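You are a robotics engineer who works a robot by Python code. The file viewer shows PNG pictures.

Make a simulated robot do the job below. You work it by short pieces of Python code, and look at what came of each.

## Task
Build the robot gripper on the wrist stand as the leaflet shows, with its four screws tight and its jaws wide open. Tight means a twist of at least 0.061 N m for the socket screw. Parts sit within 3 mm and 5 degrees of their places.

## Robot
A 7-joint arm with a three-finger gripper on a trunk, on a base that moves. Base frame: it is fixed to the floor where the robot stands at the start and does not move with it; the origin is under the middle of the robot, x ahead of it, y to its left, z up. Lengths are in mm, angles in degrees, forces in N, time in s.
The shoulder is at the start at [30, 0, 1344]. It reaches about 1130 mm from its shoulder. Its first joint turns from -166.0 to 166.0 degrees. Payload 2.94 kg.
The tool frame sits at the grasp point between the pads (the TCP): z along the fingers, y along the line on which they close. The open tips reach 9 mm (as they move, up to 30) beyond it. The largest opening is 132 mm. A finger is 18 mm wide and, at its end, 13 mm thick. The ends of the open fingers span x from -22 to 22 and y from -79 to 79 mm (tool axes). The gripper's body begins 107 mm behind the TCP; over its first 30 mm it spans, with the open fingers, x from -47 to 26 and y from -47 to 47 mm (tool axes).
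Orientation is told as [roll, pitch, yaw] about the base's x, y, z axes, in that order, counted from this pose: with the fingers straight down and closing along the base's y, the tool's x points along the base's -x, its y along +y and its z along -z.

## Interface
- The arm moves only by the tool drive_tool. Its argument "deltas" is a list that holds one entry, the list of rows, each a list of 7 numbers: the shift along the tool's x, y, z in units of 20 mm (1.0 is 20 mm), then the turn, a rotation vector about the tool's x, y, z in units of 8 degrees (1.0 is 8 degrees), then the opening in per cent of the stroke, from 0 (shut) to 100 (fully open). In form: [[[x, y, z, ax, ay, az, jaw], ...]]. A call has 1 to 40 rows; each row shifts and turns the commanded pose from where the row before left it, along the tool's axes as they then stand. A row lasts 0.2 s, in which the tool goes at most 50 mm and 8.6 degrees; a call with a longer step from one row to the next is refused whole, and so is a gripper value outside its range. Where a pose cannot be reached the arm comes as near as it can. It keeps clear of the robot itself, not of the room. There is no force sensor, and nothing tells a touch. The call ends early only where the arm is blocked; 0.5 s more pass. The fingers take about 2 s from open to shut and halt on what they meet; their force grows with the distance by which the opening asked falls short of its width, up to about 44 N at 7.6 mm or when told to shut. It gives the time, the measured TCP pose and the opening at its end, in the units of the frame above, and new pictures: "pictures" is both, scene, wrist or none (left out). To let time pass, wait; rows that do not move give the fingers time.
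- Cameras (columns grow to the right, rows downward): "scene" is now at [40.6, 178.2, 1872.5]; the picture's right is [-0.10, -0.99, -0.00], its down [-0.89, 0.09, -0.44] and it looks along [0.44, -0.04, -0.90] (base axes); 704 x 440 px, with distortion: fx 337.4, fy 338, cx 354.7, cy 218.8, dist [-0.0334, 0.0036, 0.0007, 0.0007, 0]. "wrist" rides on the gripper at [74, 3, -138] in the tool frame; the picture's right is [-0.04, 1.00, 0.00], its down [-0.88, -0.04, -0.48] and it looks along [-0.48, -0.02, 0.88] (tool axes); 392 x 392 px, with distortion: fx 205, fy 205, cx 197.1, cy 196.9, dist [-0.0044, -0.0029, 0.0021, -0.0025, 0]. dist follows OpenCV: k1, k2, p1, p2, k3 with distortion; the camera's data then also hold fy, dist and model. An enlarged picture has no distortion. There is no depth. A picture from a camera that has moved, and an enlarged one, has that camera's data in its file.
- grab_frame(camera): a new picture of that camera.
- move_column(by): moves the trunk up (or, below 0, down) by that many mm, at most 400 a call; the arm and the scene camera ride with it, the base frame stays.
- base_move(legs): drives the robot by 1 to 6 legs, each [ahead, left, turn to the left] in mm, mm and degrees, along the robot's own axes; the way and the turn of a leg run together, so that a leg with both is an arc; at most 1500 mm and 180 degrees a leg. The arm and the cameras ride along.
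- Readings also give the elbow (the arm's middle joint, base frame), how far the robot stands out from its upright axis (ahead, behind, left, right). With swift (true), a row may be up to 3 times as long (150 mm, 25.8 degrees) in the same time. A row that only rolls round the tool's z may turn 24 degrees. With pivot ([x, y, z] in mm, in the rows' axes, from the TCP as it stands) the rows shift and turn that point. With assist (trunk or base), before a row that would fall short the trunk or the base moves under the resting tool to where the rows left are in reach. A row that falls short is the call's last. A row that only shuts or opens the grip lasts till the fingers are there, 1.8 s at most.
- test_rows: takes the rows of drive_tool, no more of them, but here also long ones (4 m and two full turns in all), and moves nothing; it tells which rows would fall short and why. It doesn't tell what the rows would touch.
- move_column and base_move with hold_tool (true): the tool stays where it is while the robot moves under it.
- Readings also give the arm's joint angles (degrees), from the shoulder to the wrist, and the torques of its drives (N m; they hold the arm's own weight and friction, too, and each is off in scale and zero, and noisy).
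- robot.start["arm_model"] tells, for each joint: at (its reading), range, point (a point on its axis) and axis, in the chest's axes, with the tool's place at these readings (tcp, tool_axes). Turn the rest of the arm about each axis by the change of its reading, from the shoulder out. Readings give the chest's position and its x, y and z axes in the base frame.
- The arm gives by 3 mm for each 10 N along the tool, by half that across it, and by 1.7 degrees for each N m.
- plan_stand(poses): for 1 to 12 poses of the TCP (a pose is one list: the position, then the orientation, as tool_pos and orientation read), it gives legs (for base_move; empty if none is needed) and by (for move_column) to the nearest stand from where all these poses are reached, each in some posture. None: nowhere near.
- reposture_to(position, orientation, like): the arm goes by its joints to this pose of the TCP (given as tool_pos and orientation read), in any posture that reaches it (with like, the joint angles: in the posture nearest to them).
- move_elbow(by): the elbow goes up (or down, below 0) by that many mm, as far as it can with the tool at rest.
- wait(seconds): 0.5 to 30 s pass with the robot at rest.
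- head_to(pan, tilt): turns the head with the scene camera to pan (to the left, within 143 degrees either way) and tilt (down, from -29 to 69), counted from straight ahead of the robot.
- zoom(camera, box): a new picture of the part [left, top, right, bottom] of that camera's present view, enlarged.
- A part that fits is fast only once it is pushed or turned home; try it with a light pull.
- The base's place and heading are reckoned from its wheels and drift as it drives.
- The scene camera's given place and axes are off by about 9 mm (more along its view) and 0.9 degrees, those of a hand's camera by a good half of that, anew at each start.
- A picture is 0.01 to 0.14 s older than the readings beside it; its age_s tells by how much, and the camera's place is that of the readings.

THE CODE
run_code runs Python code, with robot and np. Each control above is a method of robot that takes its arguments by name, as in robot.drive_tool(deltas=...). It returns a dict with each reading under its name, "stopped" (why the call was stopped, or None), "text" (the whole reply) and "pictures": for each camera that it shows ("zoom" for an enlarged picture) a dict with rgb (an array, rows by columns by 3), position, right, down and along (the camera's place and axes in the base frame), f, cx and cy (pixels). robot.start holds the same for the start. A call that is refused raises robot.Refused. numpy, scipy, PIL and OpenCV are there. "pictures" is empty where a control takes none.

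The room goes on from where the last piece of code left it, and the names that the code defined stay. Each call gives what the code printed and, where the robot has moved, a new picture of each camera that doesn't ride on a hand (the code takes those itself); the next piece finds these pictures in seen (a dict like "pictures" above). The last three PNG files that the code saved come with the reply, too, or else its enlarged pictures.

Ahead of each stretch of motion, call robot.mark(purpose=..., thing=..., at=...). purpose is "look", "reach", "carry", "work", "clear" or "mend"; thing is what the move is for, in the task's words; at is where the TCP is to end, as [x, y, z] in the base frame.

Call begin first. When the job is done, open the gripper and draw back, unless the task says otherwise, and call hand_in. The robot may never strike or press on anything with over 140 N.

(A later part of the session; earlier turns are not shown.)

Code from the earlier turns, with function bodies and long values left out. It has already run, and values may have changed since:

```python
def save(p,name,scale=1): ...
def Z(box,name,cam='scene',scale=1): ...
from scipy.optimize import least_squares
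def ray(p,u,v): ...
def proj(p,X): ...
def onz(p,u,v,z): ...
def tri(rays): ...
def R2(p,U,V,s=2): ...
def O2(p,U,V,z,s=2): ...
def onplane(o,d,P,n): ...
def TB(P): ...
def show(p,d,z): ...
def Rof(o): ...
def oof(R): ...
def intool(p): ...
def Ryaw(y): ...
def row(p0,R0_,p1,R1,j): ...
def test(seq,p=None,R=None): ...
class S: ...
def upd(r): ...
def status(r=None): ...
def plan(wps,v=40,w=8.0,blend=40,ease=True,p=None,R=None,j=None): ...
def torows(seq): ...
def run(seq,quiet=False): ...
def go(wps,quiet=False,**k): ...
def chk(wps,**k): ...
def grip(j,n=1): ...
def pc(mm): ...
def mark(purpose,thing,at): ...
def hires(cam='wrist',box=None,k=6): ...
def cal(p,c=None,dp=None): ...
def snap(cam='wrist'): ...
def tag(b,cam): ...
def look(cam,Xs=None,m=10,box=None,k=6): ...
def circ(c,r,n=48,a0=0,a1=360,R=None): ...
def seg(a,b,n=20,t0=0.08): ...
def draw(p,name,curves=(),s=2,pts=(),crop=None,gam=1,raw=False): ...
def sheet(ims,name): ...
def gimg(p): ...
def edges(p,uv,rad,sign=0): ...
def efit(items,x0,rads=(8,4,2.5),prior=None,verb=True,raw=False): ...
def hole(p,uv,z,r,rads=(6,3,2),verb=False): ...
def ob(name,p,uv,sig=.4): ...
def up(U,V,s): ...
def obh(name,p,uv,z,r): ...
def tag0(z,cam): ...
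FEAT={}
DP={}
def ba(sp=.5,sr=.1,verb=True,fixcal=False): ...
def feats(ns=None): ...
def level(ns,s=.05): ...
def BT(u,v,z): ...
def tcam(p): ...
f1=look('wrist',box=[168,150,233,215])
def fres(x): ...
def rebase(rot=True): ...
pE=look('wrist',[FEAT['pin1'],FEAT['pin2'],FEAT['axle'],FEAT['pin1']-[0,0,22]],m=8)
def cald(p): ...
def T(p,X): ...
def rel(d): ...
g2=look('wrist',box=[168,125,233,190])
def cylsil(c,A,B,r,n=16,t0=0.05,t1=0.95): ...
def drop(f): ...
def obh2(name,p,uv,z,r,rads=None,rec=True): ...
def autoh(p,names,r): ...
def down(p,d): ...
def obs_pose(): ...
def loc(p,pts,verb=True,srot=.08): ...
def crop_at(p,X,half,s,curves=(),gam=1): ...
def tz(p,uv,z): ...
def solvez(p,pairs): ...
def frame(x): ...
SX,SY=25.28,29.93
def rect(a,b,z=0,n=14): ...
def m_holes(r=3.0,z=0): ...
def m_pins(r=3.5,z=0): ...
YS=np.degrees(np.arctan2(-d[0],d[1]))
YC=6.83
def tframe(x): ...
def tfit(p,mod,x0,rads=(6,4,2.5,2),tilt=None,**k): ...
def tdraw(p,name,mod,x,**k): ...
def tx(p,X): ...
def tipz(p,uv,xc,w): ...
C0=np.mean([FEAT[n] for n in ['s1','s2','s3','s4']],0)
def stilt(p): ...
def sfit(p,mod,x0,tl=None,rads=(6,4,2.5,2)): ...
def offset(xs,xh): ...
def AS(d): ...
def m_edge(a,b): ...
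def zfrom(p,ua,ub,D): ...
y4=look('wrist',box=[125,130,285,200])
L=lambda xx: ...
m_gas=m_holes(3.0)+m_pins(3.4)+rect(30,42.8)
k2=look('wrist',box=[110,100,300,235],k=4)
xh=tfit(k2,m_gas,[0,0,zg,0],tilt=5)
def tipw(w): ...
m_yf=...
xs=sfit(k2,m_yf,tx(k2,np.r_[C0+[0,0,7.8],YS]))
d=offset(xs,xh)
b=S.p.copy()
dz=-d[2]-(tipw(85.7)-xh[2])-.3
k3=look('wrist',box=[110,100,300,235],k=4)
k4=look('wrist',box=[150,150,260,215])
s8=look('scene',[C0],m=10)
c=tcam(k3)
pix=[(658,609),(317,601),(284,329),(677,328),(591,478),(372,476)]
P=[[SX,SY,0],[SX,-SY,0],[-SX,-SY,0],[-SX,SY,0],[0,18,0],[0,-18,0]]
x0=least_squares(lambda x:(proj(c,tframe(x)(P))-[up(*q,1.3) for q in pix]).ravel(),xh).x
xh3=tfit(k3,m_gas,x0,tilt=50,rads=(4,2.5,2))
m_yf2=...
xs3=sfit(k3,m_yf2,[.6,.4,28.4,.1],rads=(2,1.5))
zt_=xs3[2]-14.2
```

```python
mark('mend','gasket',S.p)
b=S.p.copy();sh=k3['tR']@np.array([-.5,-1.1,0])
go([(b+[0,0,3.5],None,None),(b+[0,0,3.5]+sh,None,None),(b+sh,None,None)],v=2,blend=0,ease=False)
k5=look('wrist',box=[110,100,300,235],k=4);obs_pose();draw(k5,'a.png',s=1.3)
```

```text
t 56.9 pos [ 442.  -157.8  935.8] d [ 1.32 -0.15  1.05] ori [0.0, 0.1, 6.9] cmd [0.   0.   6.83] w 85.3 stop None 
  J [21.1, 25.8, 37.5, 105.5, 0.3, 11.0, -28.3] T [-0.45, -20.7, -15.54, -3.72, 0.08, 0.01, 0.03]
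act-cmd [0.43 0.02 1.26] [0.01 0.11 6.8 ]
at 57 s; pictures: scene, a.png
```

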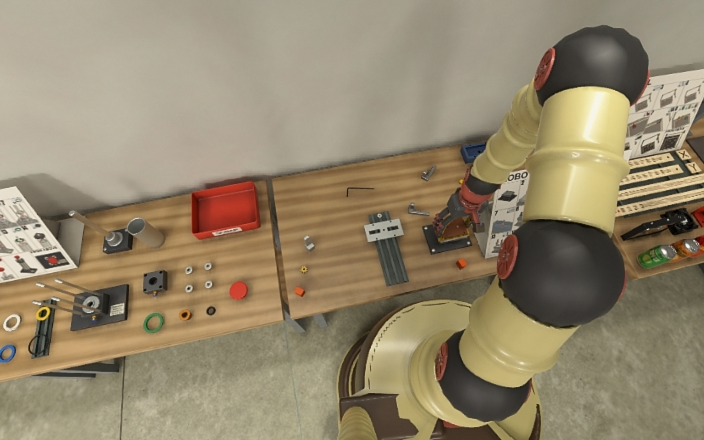

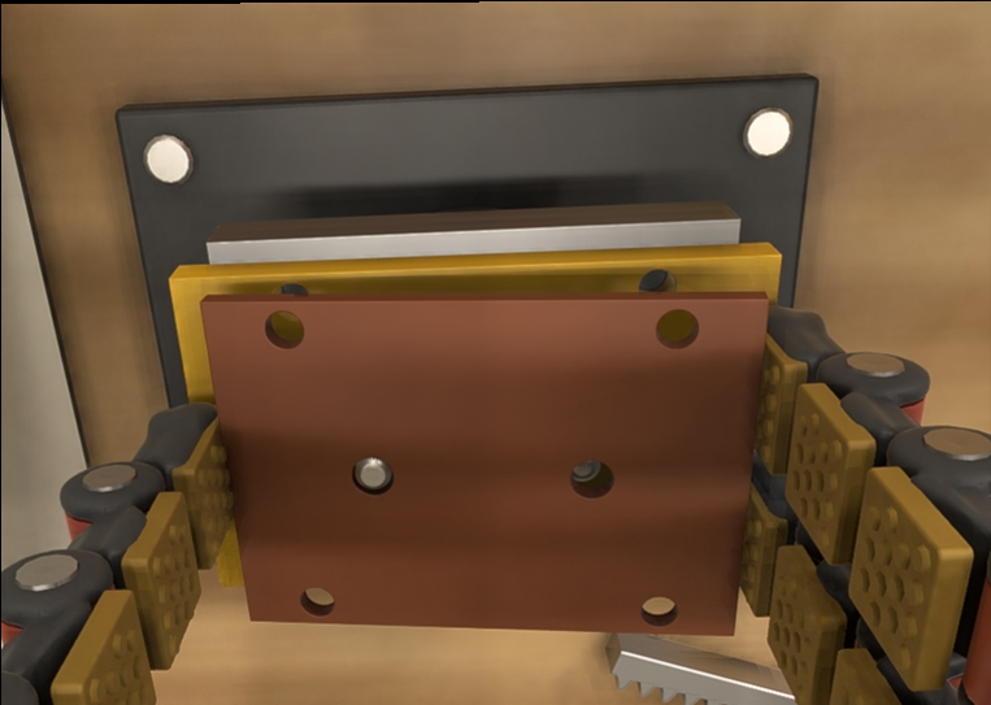

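```python
k6=look('wrist',box=[168,160,233,215]);s8=look('scene',[C0],m=10)
xh5=tfit(k5,m_gas,xh3,tilt=50,rads=(4,2.5,2));xs5=sfit(k5,m_yf2,xs3+[0,.5,0,0,0,0],rads=(2,1.5));offset(xs5,xh5)
hb=tframe(xh5)([[0,18,-3.8],[0,-18,-3.8]]);print(hb)
i1=crop_at(tcam(k6)|{'cam':'none','k':-1},hb[0],1,1) if False else None
def tcrop(p,X,half,s,curves=(),gam=1):
    c=tcam(p);u,v=proj(c,X)[0];bx=(int(u-half),int(v-half),int(u+half),int(v+half));print('crop',bx);return draw(c,None,curves,s=s,crop=bx,gam=gam,raw=True)
sheet([tcrop(k6,hb[1],36,10,[tframe(xh5)(circ([0,-18,-3.8],3.4,24))],.5),tcrop(k6,hb[0],36,10,[tframe(xh5)(circ([0,18,-3.8],3.4,24))],.5)],'a.png')
draw(s8,'b.png',crop=(300,170,420,240),s=9,gam=.6)
```

```text
fit [-0.41 -0.29 13.52  0.    6.67  0.4 ] n 224 med px 0.23
fit [-0.13  0.02 30.44 -0.16] n 54 med px 0.09
in target axes [ -0.31   0.31 -16.92] dyaw -0.1680052160229613
[[ -0.39  18.03  15.21]
 [ -0.37 -17.72  19.39]]
crop (50, 167, 122, 239)
crop (298, 170, 370, 242)
at 57 s; pictures: a.png, b.png
```

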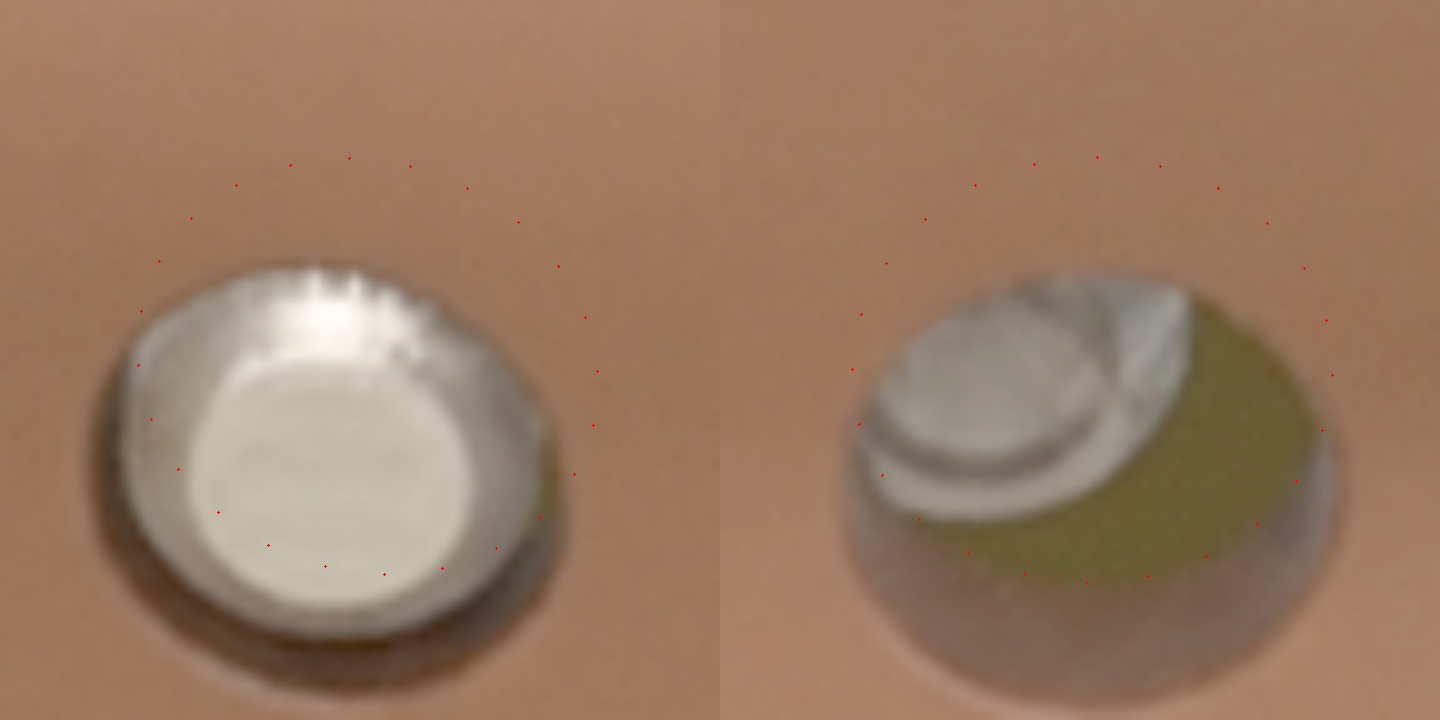

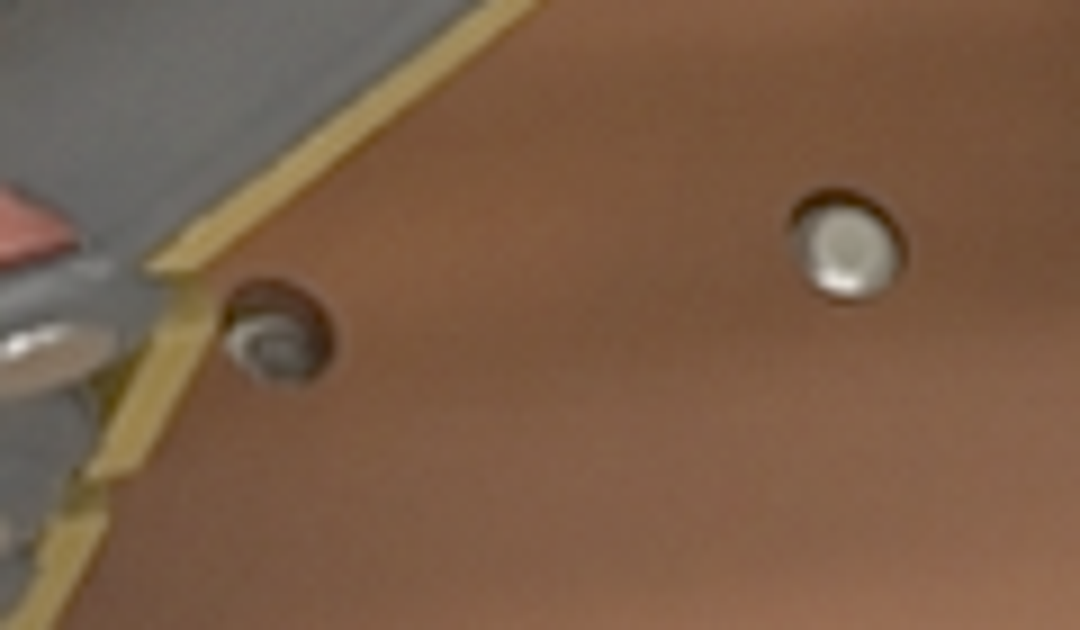

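```python
b=S.p.copy();sh=k3['tR']@np.array([0,-.7,0])
go([(b+[0,0,5],None,None),(b+[0,0,5]+sh,None,None)],v=3,blend=0,ease=False)
k5=look('wrist',box=[110,100,300,235],k=4);k6=look('wrist',box=[168,160,233,215])
xh5=tfit(k5,m_gas,xh5,tilt=50,rads=(4,2.5,2));xs5=sfit(k5,m_yf2,xs5+[0,1.,1,0,0,0],rads=(4,2,1.5));offset(xs5,xh5)
hb=tframe(xh5)([[0,18,-3.8],[0,-18,-3.8]]);print(hb)
sheet([tcrop(k6,hb[1],36,6,[tframe(xh5)(circ([0,-18,-3.8],3.4,24))],.5),tcrop(k6,hb[0],36,6,[tframe(xh5)(circ([0,18,-3.8],3.4,24))],.5)],'a.png')
```

```text
t 57.7 pos [ 441.8 -158.3  937.8] d [ 1.04  0.05 -1.95] ori [-0.1, 0.0, 6.9] cmd [0.   0.   6.83] w 85.3 stop None 
  J [21.2, 25.6, 37.5, 105.7, -0.3, 11.1, -27.8] T [-0.97, -23.78, -17.82, -4.43, -0.08, 0.02, 0.08]
fit [-0.39 -0.27 13.55 -0.01  6.66  0.36] n 218 med px 0.22
fit [-0.88  0.48 30.87  0.35] n 58 med px 0.26
in target axes [  0.45   0.71 -17.33] dyaw 0.36571861262519906
[[ -0.39  18.05  15.23]
 [ -0.35 -17.71  19.41]]
crop (50, 167, 122, 239)
crop (298, 170, 370, 242)
at 58 s; pictures: scene, a.png
```

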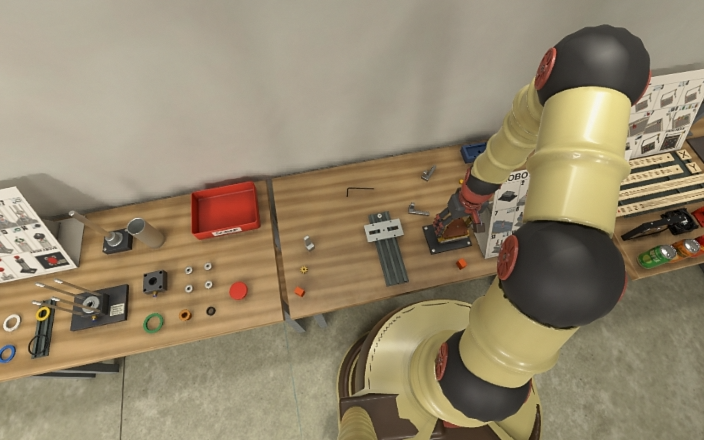

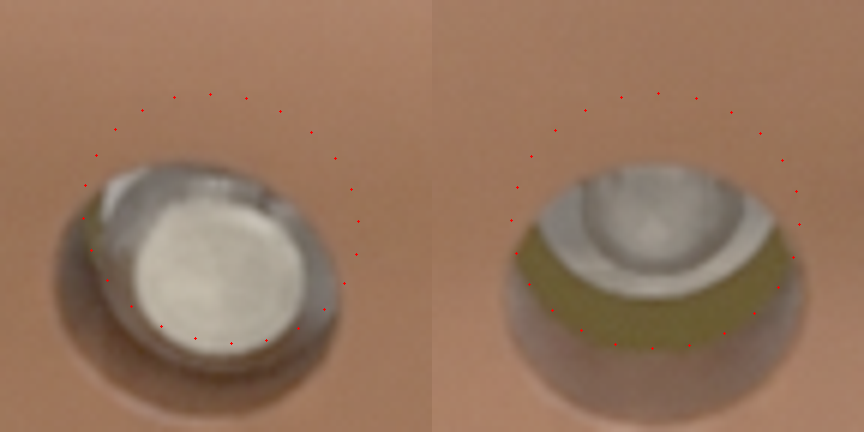

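```python
go([(S.p-[0,0,5.2],None,None)],v=2,ease=False)
k5=look('wrist',box=[110,100,300,235],k=4);draw(k5,'a.png',s=1.2);xh5=tfit(k5,m_gas,xh5,tilt=50,rads=(4,2.5,2))
```

```text
t 58.4 pos [ 442.1 -158.1  935.7] d [1.34 0.25 1.15] ori [0.0, -0.1, 7.0] cmd [0.   0.   6.83] w 85.3 stop None 
  J [21.2, 25.9, 37.6, 105.4, 0.1, 10.9, -28.3] T [-0.35, -22.01, -15.94, -4.03, -0.36, -0.4, 0.3]
fit [-0.38 -0.28 13.5  -0.01  6.68  0.41] n 210 med px 0.24
at 58 s; pictures: scene, a.png
```

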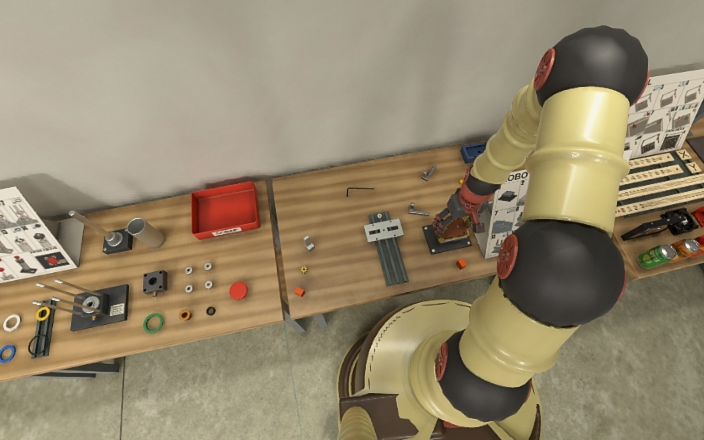

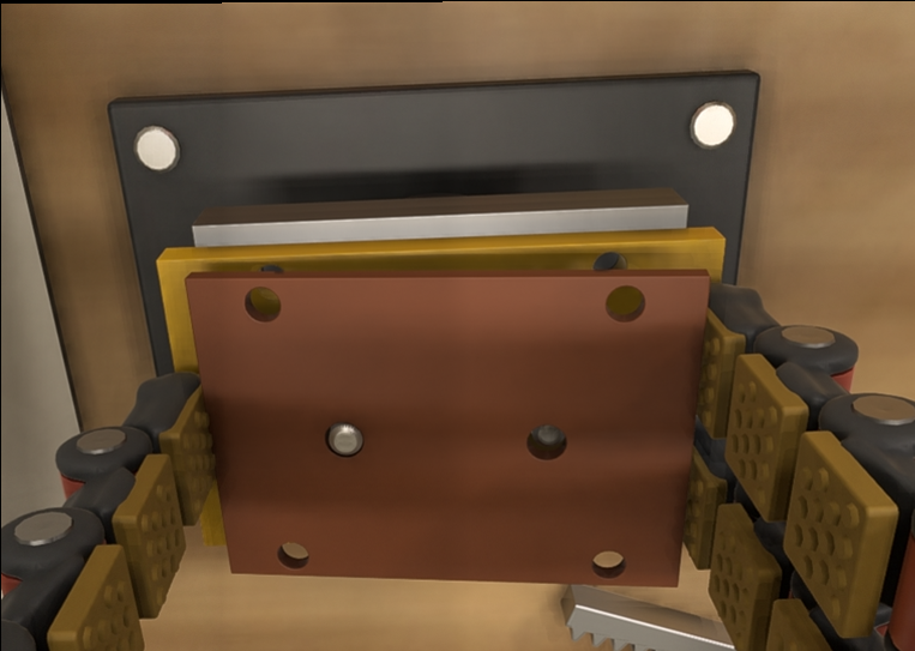

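```python
k6=look('wrist',box=[168,160,233,215]);hb=tframe(xh5)([[0,18,-3.8],[0,-18,-3.8]]);print(hb)
sheet([tcrop(k6,hb[1],36,8,[tframe(xh5)(circ([0,-18,-3.8],3.4,24))],.5),tcrop(k6,hb[0],36,8,[tframe(xh5)(circ([0,18,-3.8],3.4,24))],.5)],'a.png')
s8=look('scene',[C0],m=10);draw(s8,'b.png',crop=(240,130,480,320),s=4.5,gam=.6)
print(zfrom(k5,up(157,260,1.2),up(725,238,1.2),100))
```

```text
[[ -0.37  18.04  15.18]
 [ -0.33 -17.72  19.37]]
crop (50, 167, 122, 239)
crop (298, 170, 370, 242)
(np.float64(29.26475641928596), array([ 29.71, -49.71,  29.26]), array([29.43, 50.29, 29.26]))
at 58 s; pictures: a.png, b.png
```

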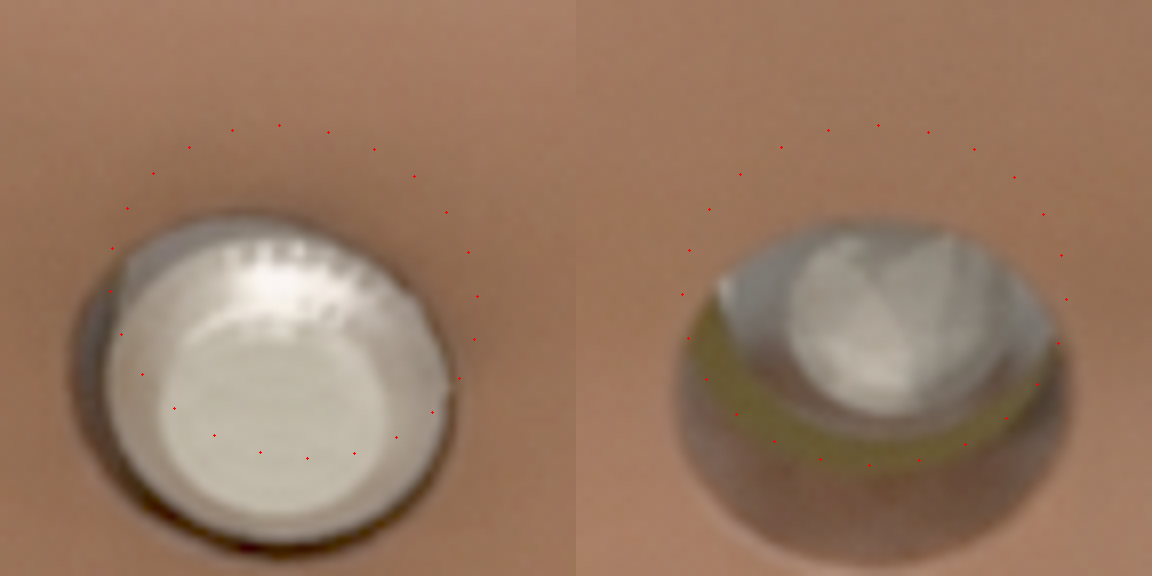

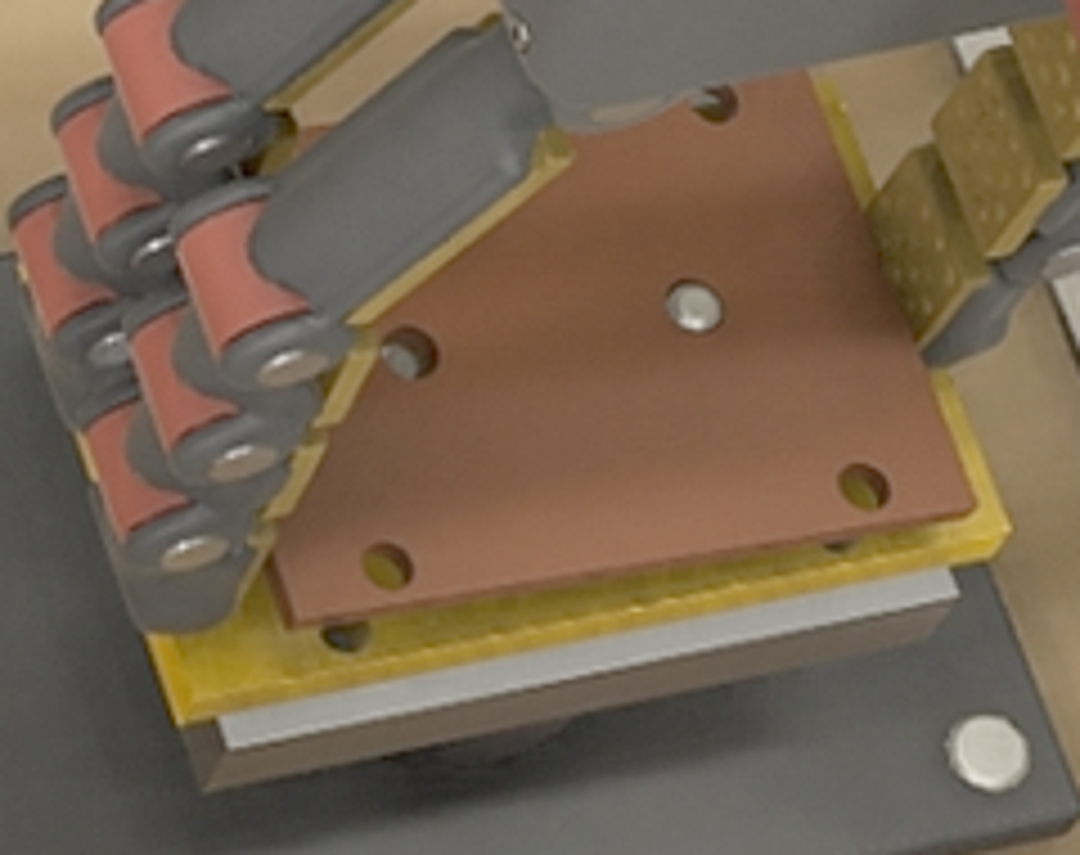

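```python
mark('clear','gasket',S.p+[0,0,3])
b=S.p+[0,0,2.2]
run([(b,S.R,S.j),(b,S.R,pc(93))])
k7=look('wrist',box=[110,100,300,235],k=4);draw(k7,'a.png',s=1.2)
```

```text
t 59.4 pos [ 441.5 -159.1  935.5] d [ 0.74 -0.75 -1.25] ori [0.0, 0.0, 6.9] cmd [0.   0.   6.83] w 93.7 stop None 
  J [21.3, 25.8, 37.6, 105.5, 0.3, 10.8, -28.5] T [-0.61, -24.07, -17.45, -4.26, 0.06, -0.07, 0.02]
at 59 s; pictures: scene, a.png
```

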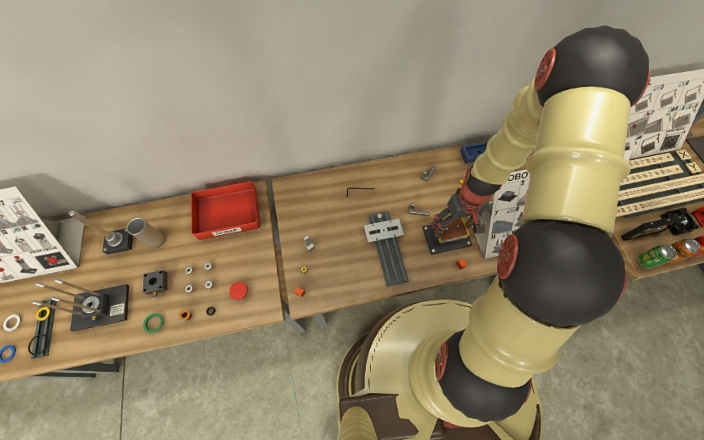

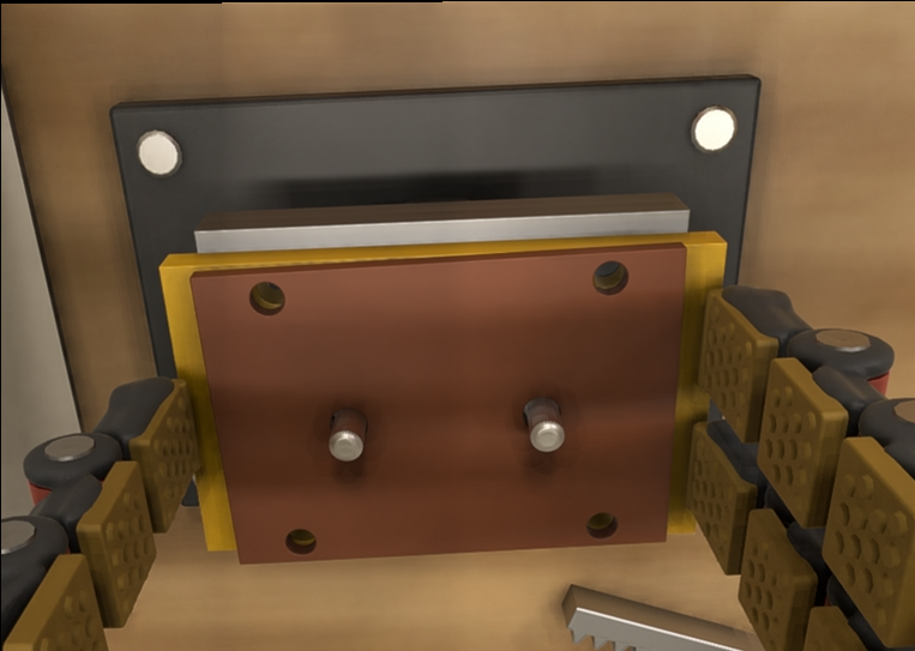

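```python
xg=tfit(k7,m_holes(3.0)+rect(29.93,42.8),[0,.5,25,-.5],rads=(8,5,3,2),tilt=5)
xy=sfit(k7,[seg([-30,50,0],[-30,-50,0],30),seg([-30,50,0],[-22,50,0],8,.2),seg([-30,-50,0],[-5,-50,0],12,.2),seg([30,-50,0],[30,-45,0],6,.2)],[0,.3,29,0],rads=(4,2.5,2))
ob('b3',k7,up(159,153,1.2),.5);ob('b2',k7,up(714,128,1.2),.5);ba(sp=.7,sr=.08,verb=False)
C0=np.mean([FEAT[n] for n in ['s1','s2','s3','s4']],0);d=FEAT['s1']+FEAT['s4']-FEAT['s2']-FEAT['s3'];YS=np.degrees(np.arctan2(-d[0],d[1]))
print(C0,YS,T(k7,C0),DP[('wrist',k7['k'])],oof(k7['tR']))
print(zfrom(k7,up(195,231,1.2),up(689,210,1.2),89.52))
k8=look('wrist',box=[168,160,233,215]);draw(k8,'a.png',s=3,gam=.7)
```

```text
fit [-1.04  0.12 23.78  1.12  0.01  0.26] n 170 med px 0.16
fit [ 0.91  0.56 28.47  0.08] n 49 med px 0.04
[ 440.67 -157.69  898.93] 6.962010877153661 [-0.95  0.82 36.55] [ 0.08  0.15 -0.11  0.01 -0.   -0.05] [-0.05  0.04  6.89]
(np.float64(36.74540498982191), array([ 32.62, -43.98,  36.75]), array([32.67, 45.54, 36.75]))
at 59 s; pictures: a.png
```

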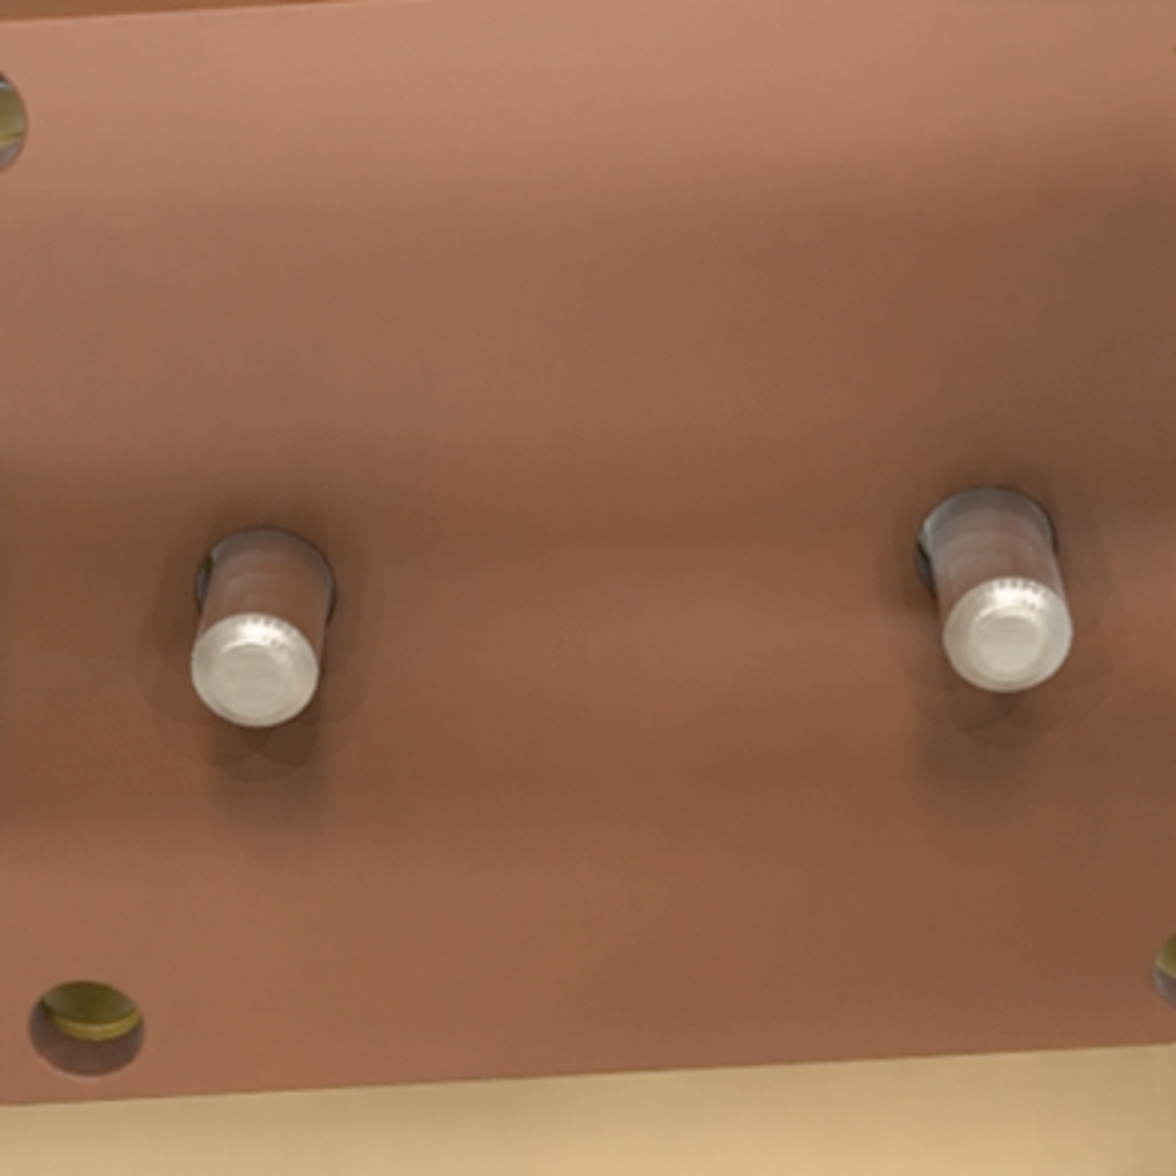

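```python
print(tz(k7,up(160,266,1.2),28.5),tz(k7,up(726,243,1.2),28.5))
mark('work','gasket',S.p)
b=down(k7,[0,.9,-.6])
run([(b,S.R,S.j),(b,S.R,pc(83.5))]);k9=look('wrist',box=[110,100,300,235],k=4)
xg=tfit(k9,m_holes(3.0)+rect(29.93,42.8),[-1,0,24.5,0],rads=(8,5,3,2),tilt=5)
draw(k9,'a.png',s=1.2)
```

```text
[ 28.83 -49.15  28.5 ] [28.75 50.31 28.5 ]
t 60.4 pos [ 441.1 -158.   937.2] d [ 0.45 -0.54 -0.15] ori [0.1, 0.1, 6.8] cmd [0.   0.   6.83] w 86.4 stop None 
  J [21.2, 25.8, 37.6, 105.6, 0.4, 11.0, -28.6] T [-0.8, -23.77, -17.37, -4.24, -0.06, -0.13, 0.07]
fit [-1.06 -0.13 24.58  0.79 -0.02  0.25] n 164 med px 0.14
at 60 s; pictures: scene, a.png
```

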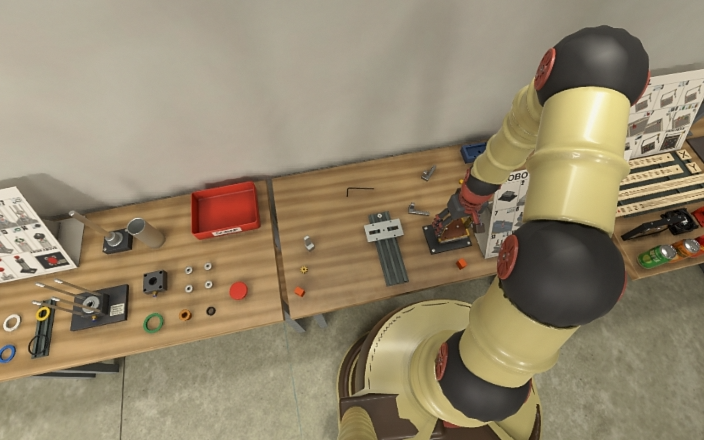

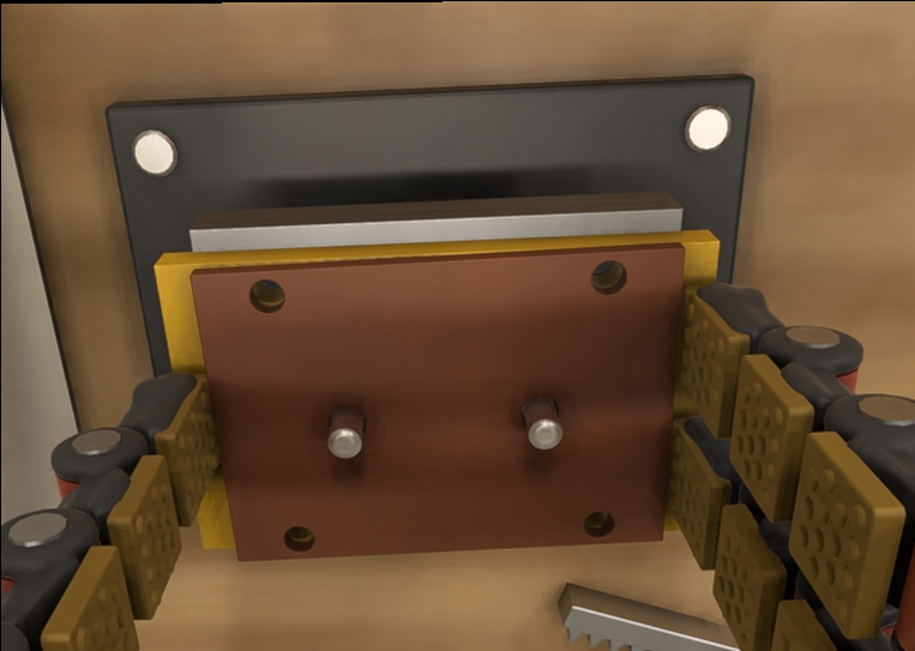

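```python
go([(S.p,YC-.85,None)])
k9=look('wrist',box=[110,100,300,235],k=4)
xg=tfit(k9,m_holes(3.0)+rect(29.93,42.8),xg,rads=(4,3,2),tilt=5)
def front(p,a,b,x0,l=4):
    """pose from the front edge and the short bits of both ends, height fixed by their spacing"""
    mod=[seg([-a,b,0],[-a,-b,0],30),seg([-a,b,0],[-a+l,b,0],10,.25),seg([-a,-b,0],[-a+l,-b,0],10,.25)]
    tl=stilt(p);x=efit([(tcam(p),lambda x:[tframe(np.r_[x,tl])(C) for C in mod])],x0[:4],(5,3,2),prior=lambda x:np.r_[(x[2]-x0[2])/.3],raw=True);return np.r_[x,tl]
xy=front(k9,29.95,49.85,[-1,0,28.8,.8],l=5);xs=front(k9,33.87,44.76,[-1,0,36.8,.8],l=3)
```

```text
t 61.0 pos [ 441.3 -157.7  937.1] d [ 0.65 -0.24 -0.25] ori [0.0, -0.3, 6.1] cmd [0.   0.   5.98] w 86.4 stop None 
  J [21.2, 25.6, 37.8, 105.7, 1.0, 10.3, -28.3] T [-1.09, -22.83, -16.88, -3.99, 0.11, 0.03, -0.03]
fit [-1.05 -0.14 24.51  0.76  0.08  0.67] n 164 med px 0.14
fit [-1.29 -0.73 28.64  0.71] n 51 med px 0.04
fit [-0.42 -0.48 36.74  0.84] n 51 med px 0.04
at 61 s; pictures: scene, 294_zoom.png, 295_zoom.png, 296_zoom.png
```

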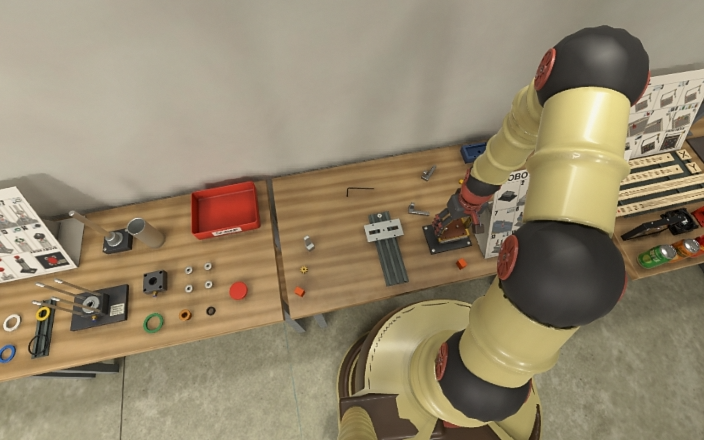

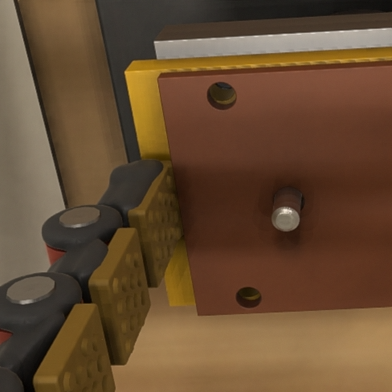

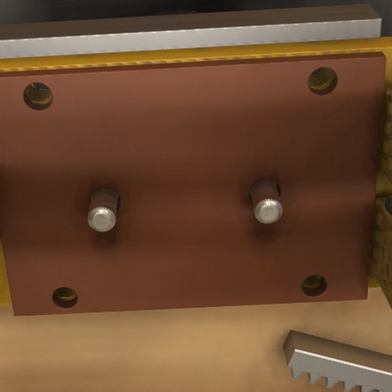

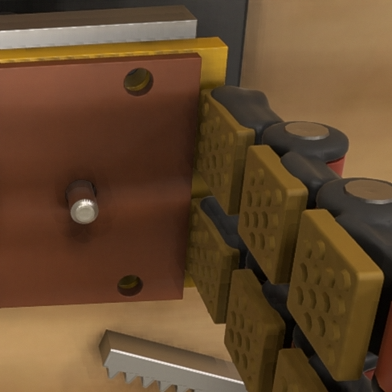

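```python
gas_cmd=S.p.copy()
b=down(k9,[0,-.4,0]);mark('clear','gasket',b+[0,0,40])
run([(b,S.R,S.j),(b,S.R,S.j),(b,S.R,pc(93))],quiet=True)
HC=np.mean([FEAT[n] for n in['hbl','hbr','hfl','hfr']],0);d=FEAT['hbl']+FEAT['hfl']-FEAT['hbr']-FEAT['hfr'];HY=np.degrees(np.arctan2(-d[0],d[1]));print(HC,HY,TB(HC))
mark('reach','housing',HC+[0,0,10])
go([(b+[0,0,50],None,None,25),(BT(600,-190,1000),-50,pc(69)),(BT(700,-330,990),HY-90.15,None),(HC+[0,0,80],None,None),(HC+[0,0,45],None,None,20)],blend=70)
h1=look('wrist',box=[135,60,270,250],k=4);obs_pose();draw(h1,'a.png',s=1.4)
s9=look('scene',[C0],m=10);draw(s9,'b.png',crop=(220,130,480,320),s=4,gam=.7)
```

```text
[ 754.95 -344.94  876.59] 5.7563657403913835 [ 711.69 -427.12  876.59]
t 67.4 pos [ 755.8 -344.6  921.4] d [ 0.85  0.34 -0.19] ori [-0.1, 0.1, -84.4] cmd [  0.     0.   -84.39] w 68.9 stop None 
  J [25.5, 70.7, 10.6, 44.8, 0.1, 53.6, 58.9] T [-0.92, -40.41, -26.3, -12.62, 0.04, -0.1, 0.06]
act-cmd [ 0.63  1.21 -0.83] [ -0.17   0.09 -84.5 ]
at 67 s; pictures: scene, a.png, b.png
```

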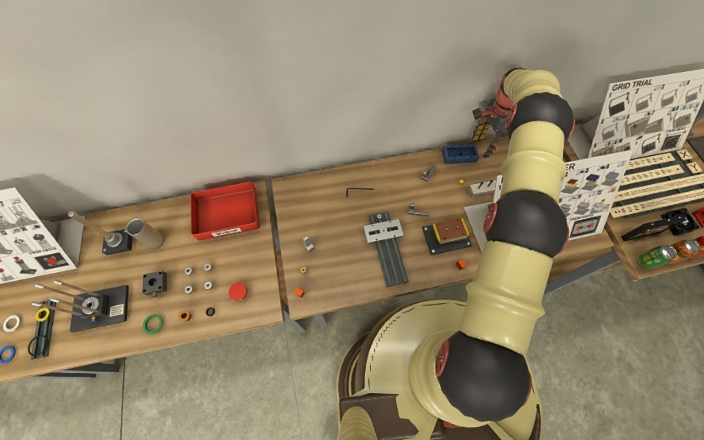

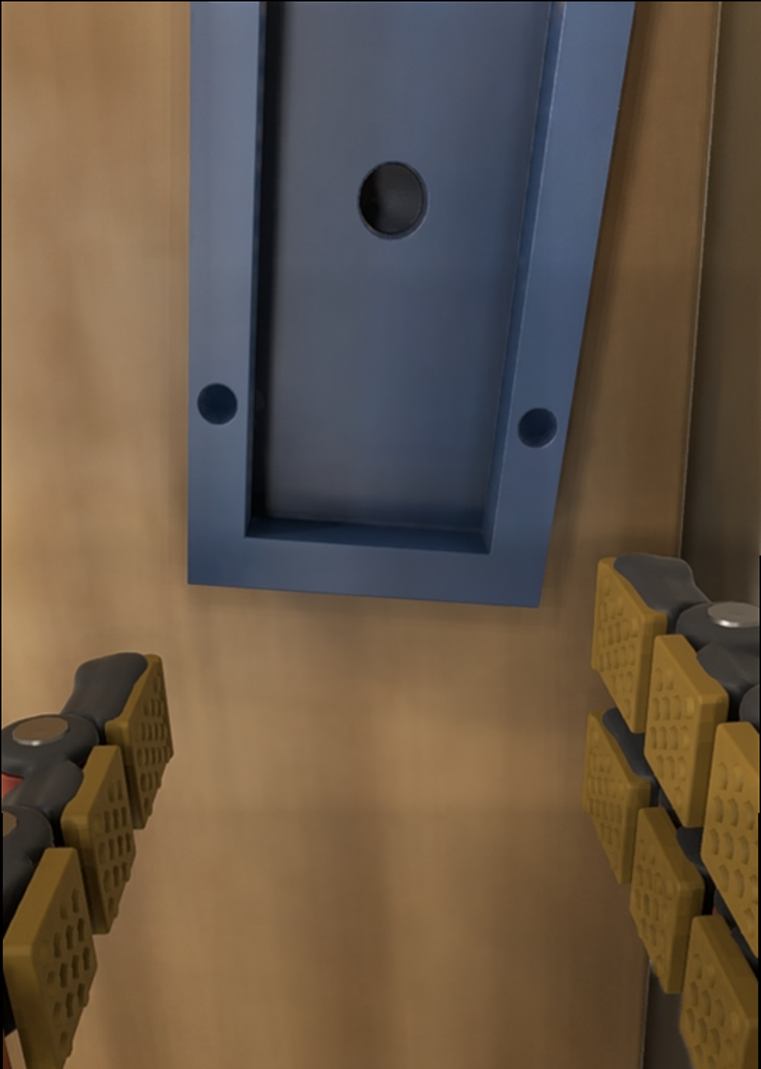

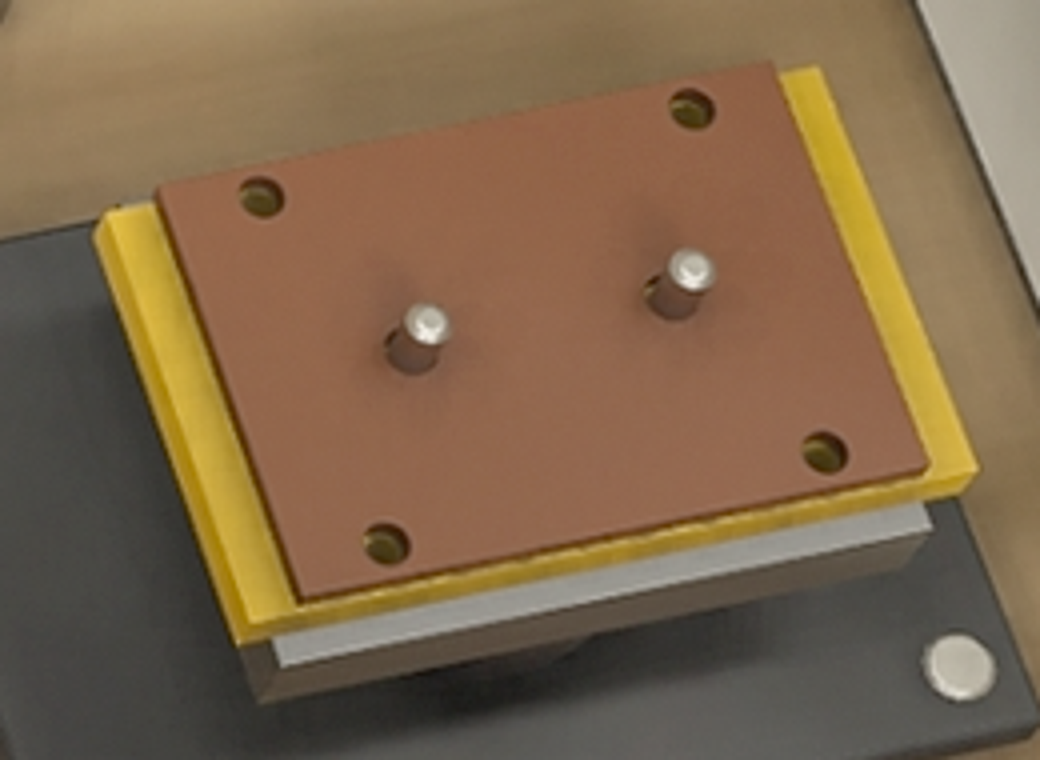

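```python
h1=look('wrist',box=[150,0,270,180],k=4)
c=tcam(h1);print(h1['rgb'].shape)
hh=look('wrist',box=[135,60,270,250],k=4)
pix=[(217,403),(537,427)]
print(zfrom(hh,up(217,403,1.4),up(537,427,1.4),2*SX),tz(hh,up(189,584,1.4),44),tz(hh,up(539,606,1.4),44),tz(hh,up(247,536,1.4),44),tz(hh,up(490,553,1.4),44))
draw(h1,'a.png',s=1.3)
sc=snap('scene');draw(sc,'b.png',s=2,crop=(270,110,640,330))
```

```text
(732, 491, 3)
(np.float64(44.402955397207194), array([ 44.36, -23.53,  44.4 ]), array([38.59, 26.7 , 44.4 ])) [ 15.2  -31.01  44.  ] [ 8.76 28.11 44.  ] [ 23.04 -20.57  44.  ] [18.44 19.59 44.  ]
at 67 s; pictures: a.png, b.png
```

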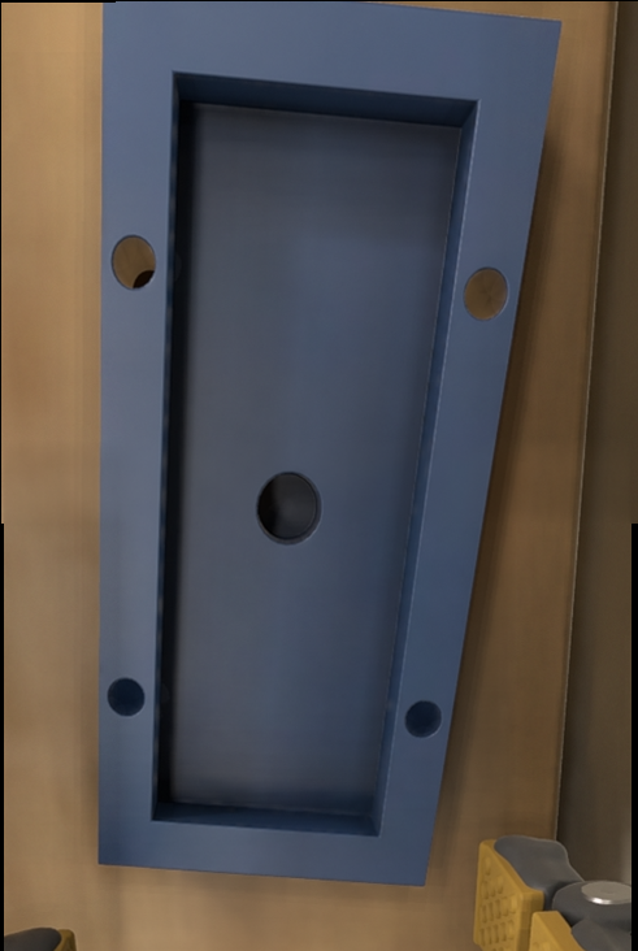

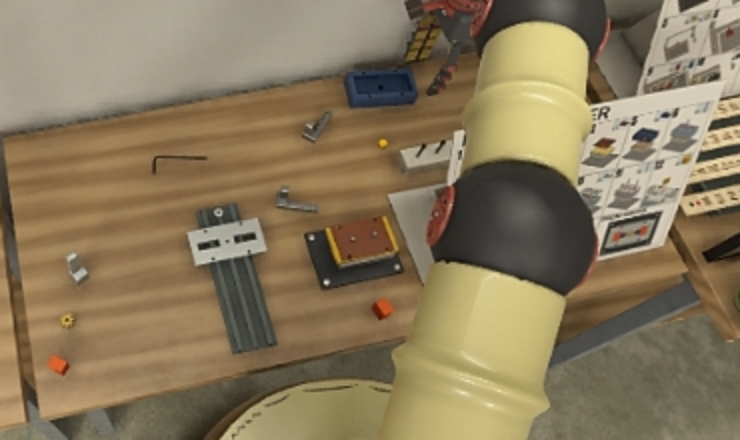

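```python
def pnp(p,P,pix,x0):
    c=tcam(p);return least_squares(lambda x:(proj(c,tframe(x)(P))-np.array(pix)).ravel(),x0).x
x=pnp(h1,[[-SX,SY,0],[SX,SY,0],[-SX,-SY,0],[SX,-SY,0]],[up(*q,1.3) for q in [(133,262),(486,293),(126,697),(423,718)]],[71,5,44.4,83]);print(x)
m_hou=m_holes(3.0)+rect(29.9,59.8)+rect(20.2,51)
xh=tfit(h1,m_holes(3.0),x,tilt=5,rads=(4,3,2))
xx=efit([(tcam(h1),lambda y:[tframe(xh)(C) for C in m_holes(y[0])+rect(y[1],y[2])+rect(y[3],y[4])])],[3,29.9,59.8,20.2,51.3],(3,2),raw=True)
m_hou=m_holes(xx[0])+rect(*xx[1:3])+rect(*xx[3:5]);HD=xx
xh=tfit(h1,m_hou,xh,tilt=5,rads=(3,2))
fl=efit([(tcam(h1),lambda y:[tframe(xh)(C) for C in [circ([0,0,-y[0]],y[1])]+rect(xx[3],xx[4],-y[0])[2:3]])],[12,5.3],(6,3,2),raw=True)
tdraw(h1,'a.png',m_hou+[circ([0,0,-fl[0]],fl[1])]+rect(xx[3],xx[4],-fl[0]),xh,s=1.3,gam=.7)
print(TB(h1['tp']+h1['tR']@xh[:3]))
print('table edge',[TB(onz(cal(h1),*up(*q,1.3),847)) for q in[(617,2),(557,830)]])
```

```text
[71.2   5.02 44.39 83.6 ]
fit [71.16  4.85 43.96 83.61  0.3  -0.65] n 112 med px 0.40
fit [ 3.09 30.02 59.87 20.46 50.85] n 207 med px 0.27
fit [71.16  4.94 44.05 83.57  0.16 -0.16] n 212 med px 0.16
fit [11.93  5.35] n 58 med px 0.41
[ 718.4  -354.85  876.8 ]
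table edge [array([ 770.97, -290.19,  847.  ]), array([ 772.43, -418.35,  847.  ])]
at 67 s; pictures: a.png
```

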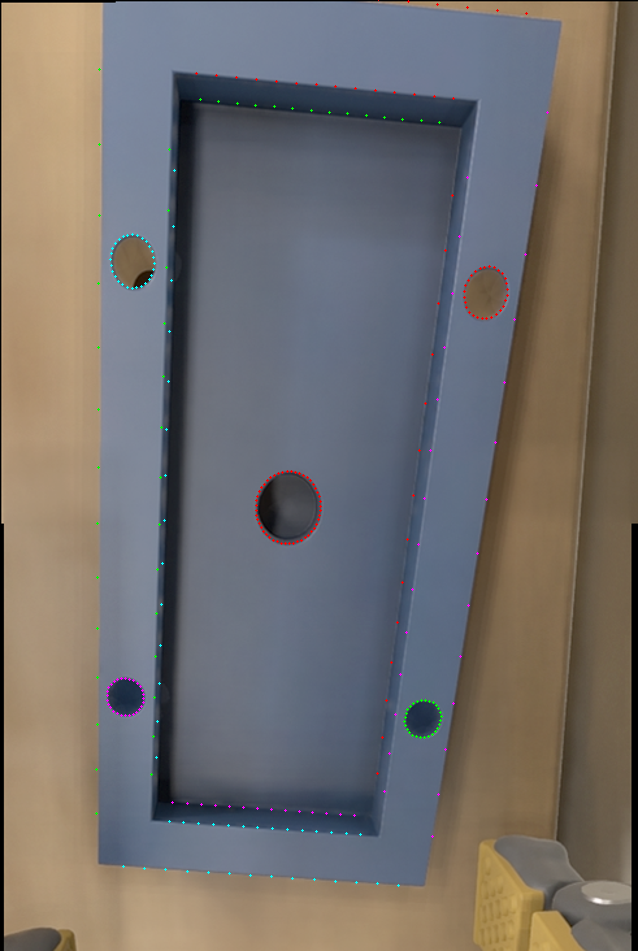

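```python
sg=look('scene',box=[240,160,330,340],k=3);draw(sg,'a.png',s=1.2,gam=.6)
wl=snap();draw(wl,'b.png',s=2,gam=.6)
```

```text
at 67 s; pictures: a.png, b.png
```

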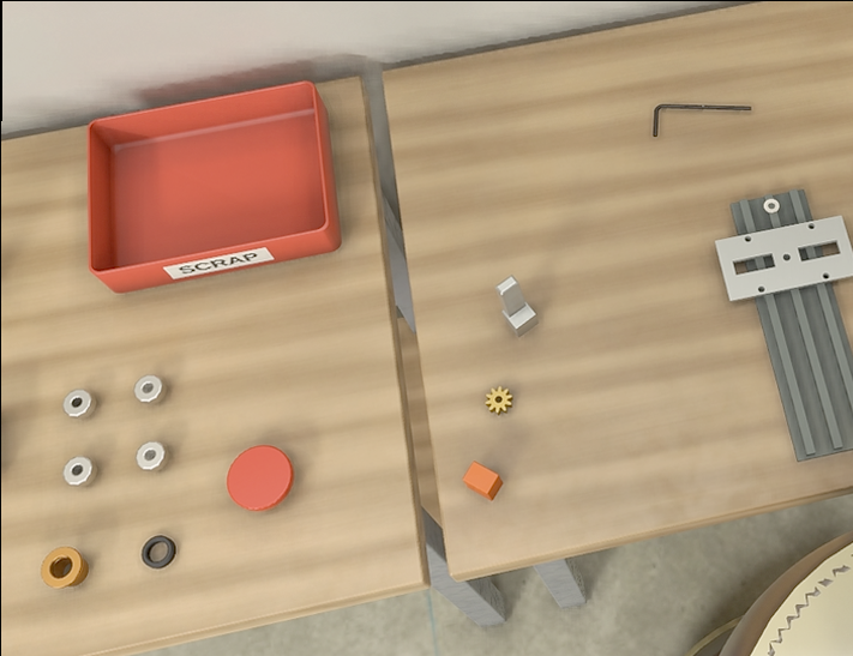

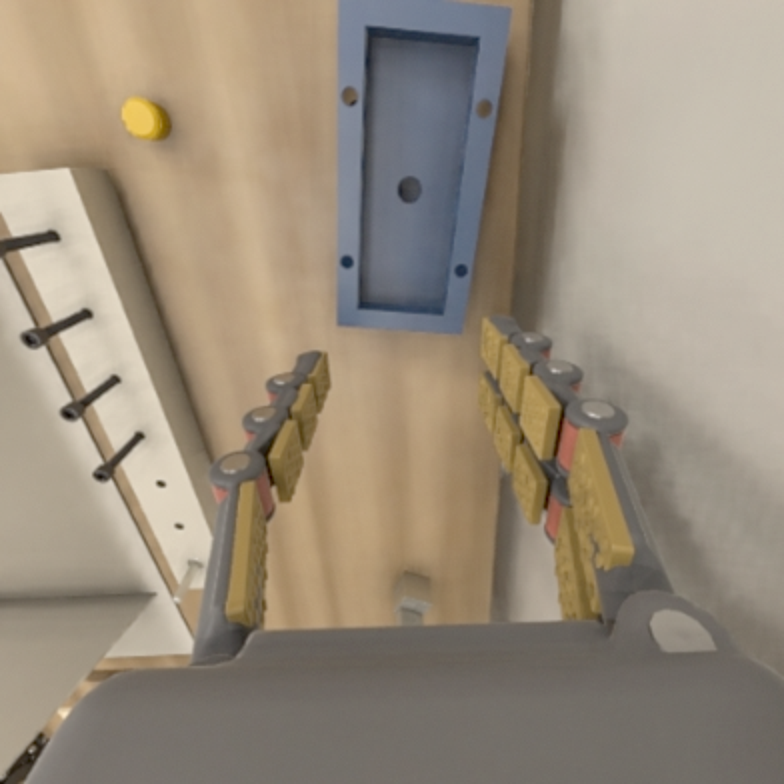

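```python
yw=oof(S.R)[2]+xh[3]-90
tp=down(h1,[xh[0],xh[1],0]);mark('reach','housing',tp-[0,0,34])
go([(tp,yw,pc(66)),(tp-[0,0,8],None,None,10)],v=25,blend=8)
h2=look('wrist',box=[150,75,270,240],k=4)
m_hou2=m_holes(3.09)+rect(20.46,50.85)+rect(30.02,59.87)
xh=tfit(h2,m_hou2,[0,0,36,90],tilt=5,rads=(8,5,3,2));tdraw(h2,'a.png',m_hou2,xh,s=1.3,gam=.7)
```

```text
t 68.9 pos [ 753.9 -274.1  913.3] d [ 0.85 -0.46 -0.38] ori [0.1, -0.2, -90.8] cmd [  0.     0.   -90.82] w 65.9 stop None 
  J [20.8, 65.0, 15.0, 52.0, -0.2, 47.5, 70.0] T [-0.57, -40.33, -25.63, -11.68, 0.1, -0.24, -0.01]
fit [ 0.4  -0.04 35.55 89.83  0.18 -0.23] n 224 med px 0.21
at 69 s; pictures: scene, a.png
```

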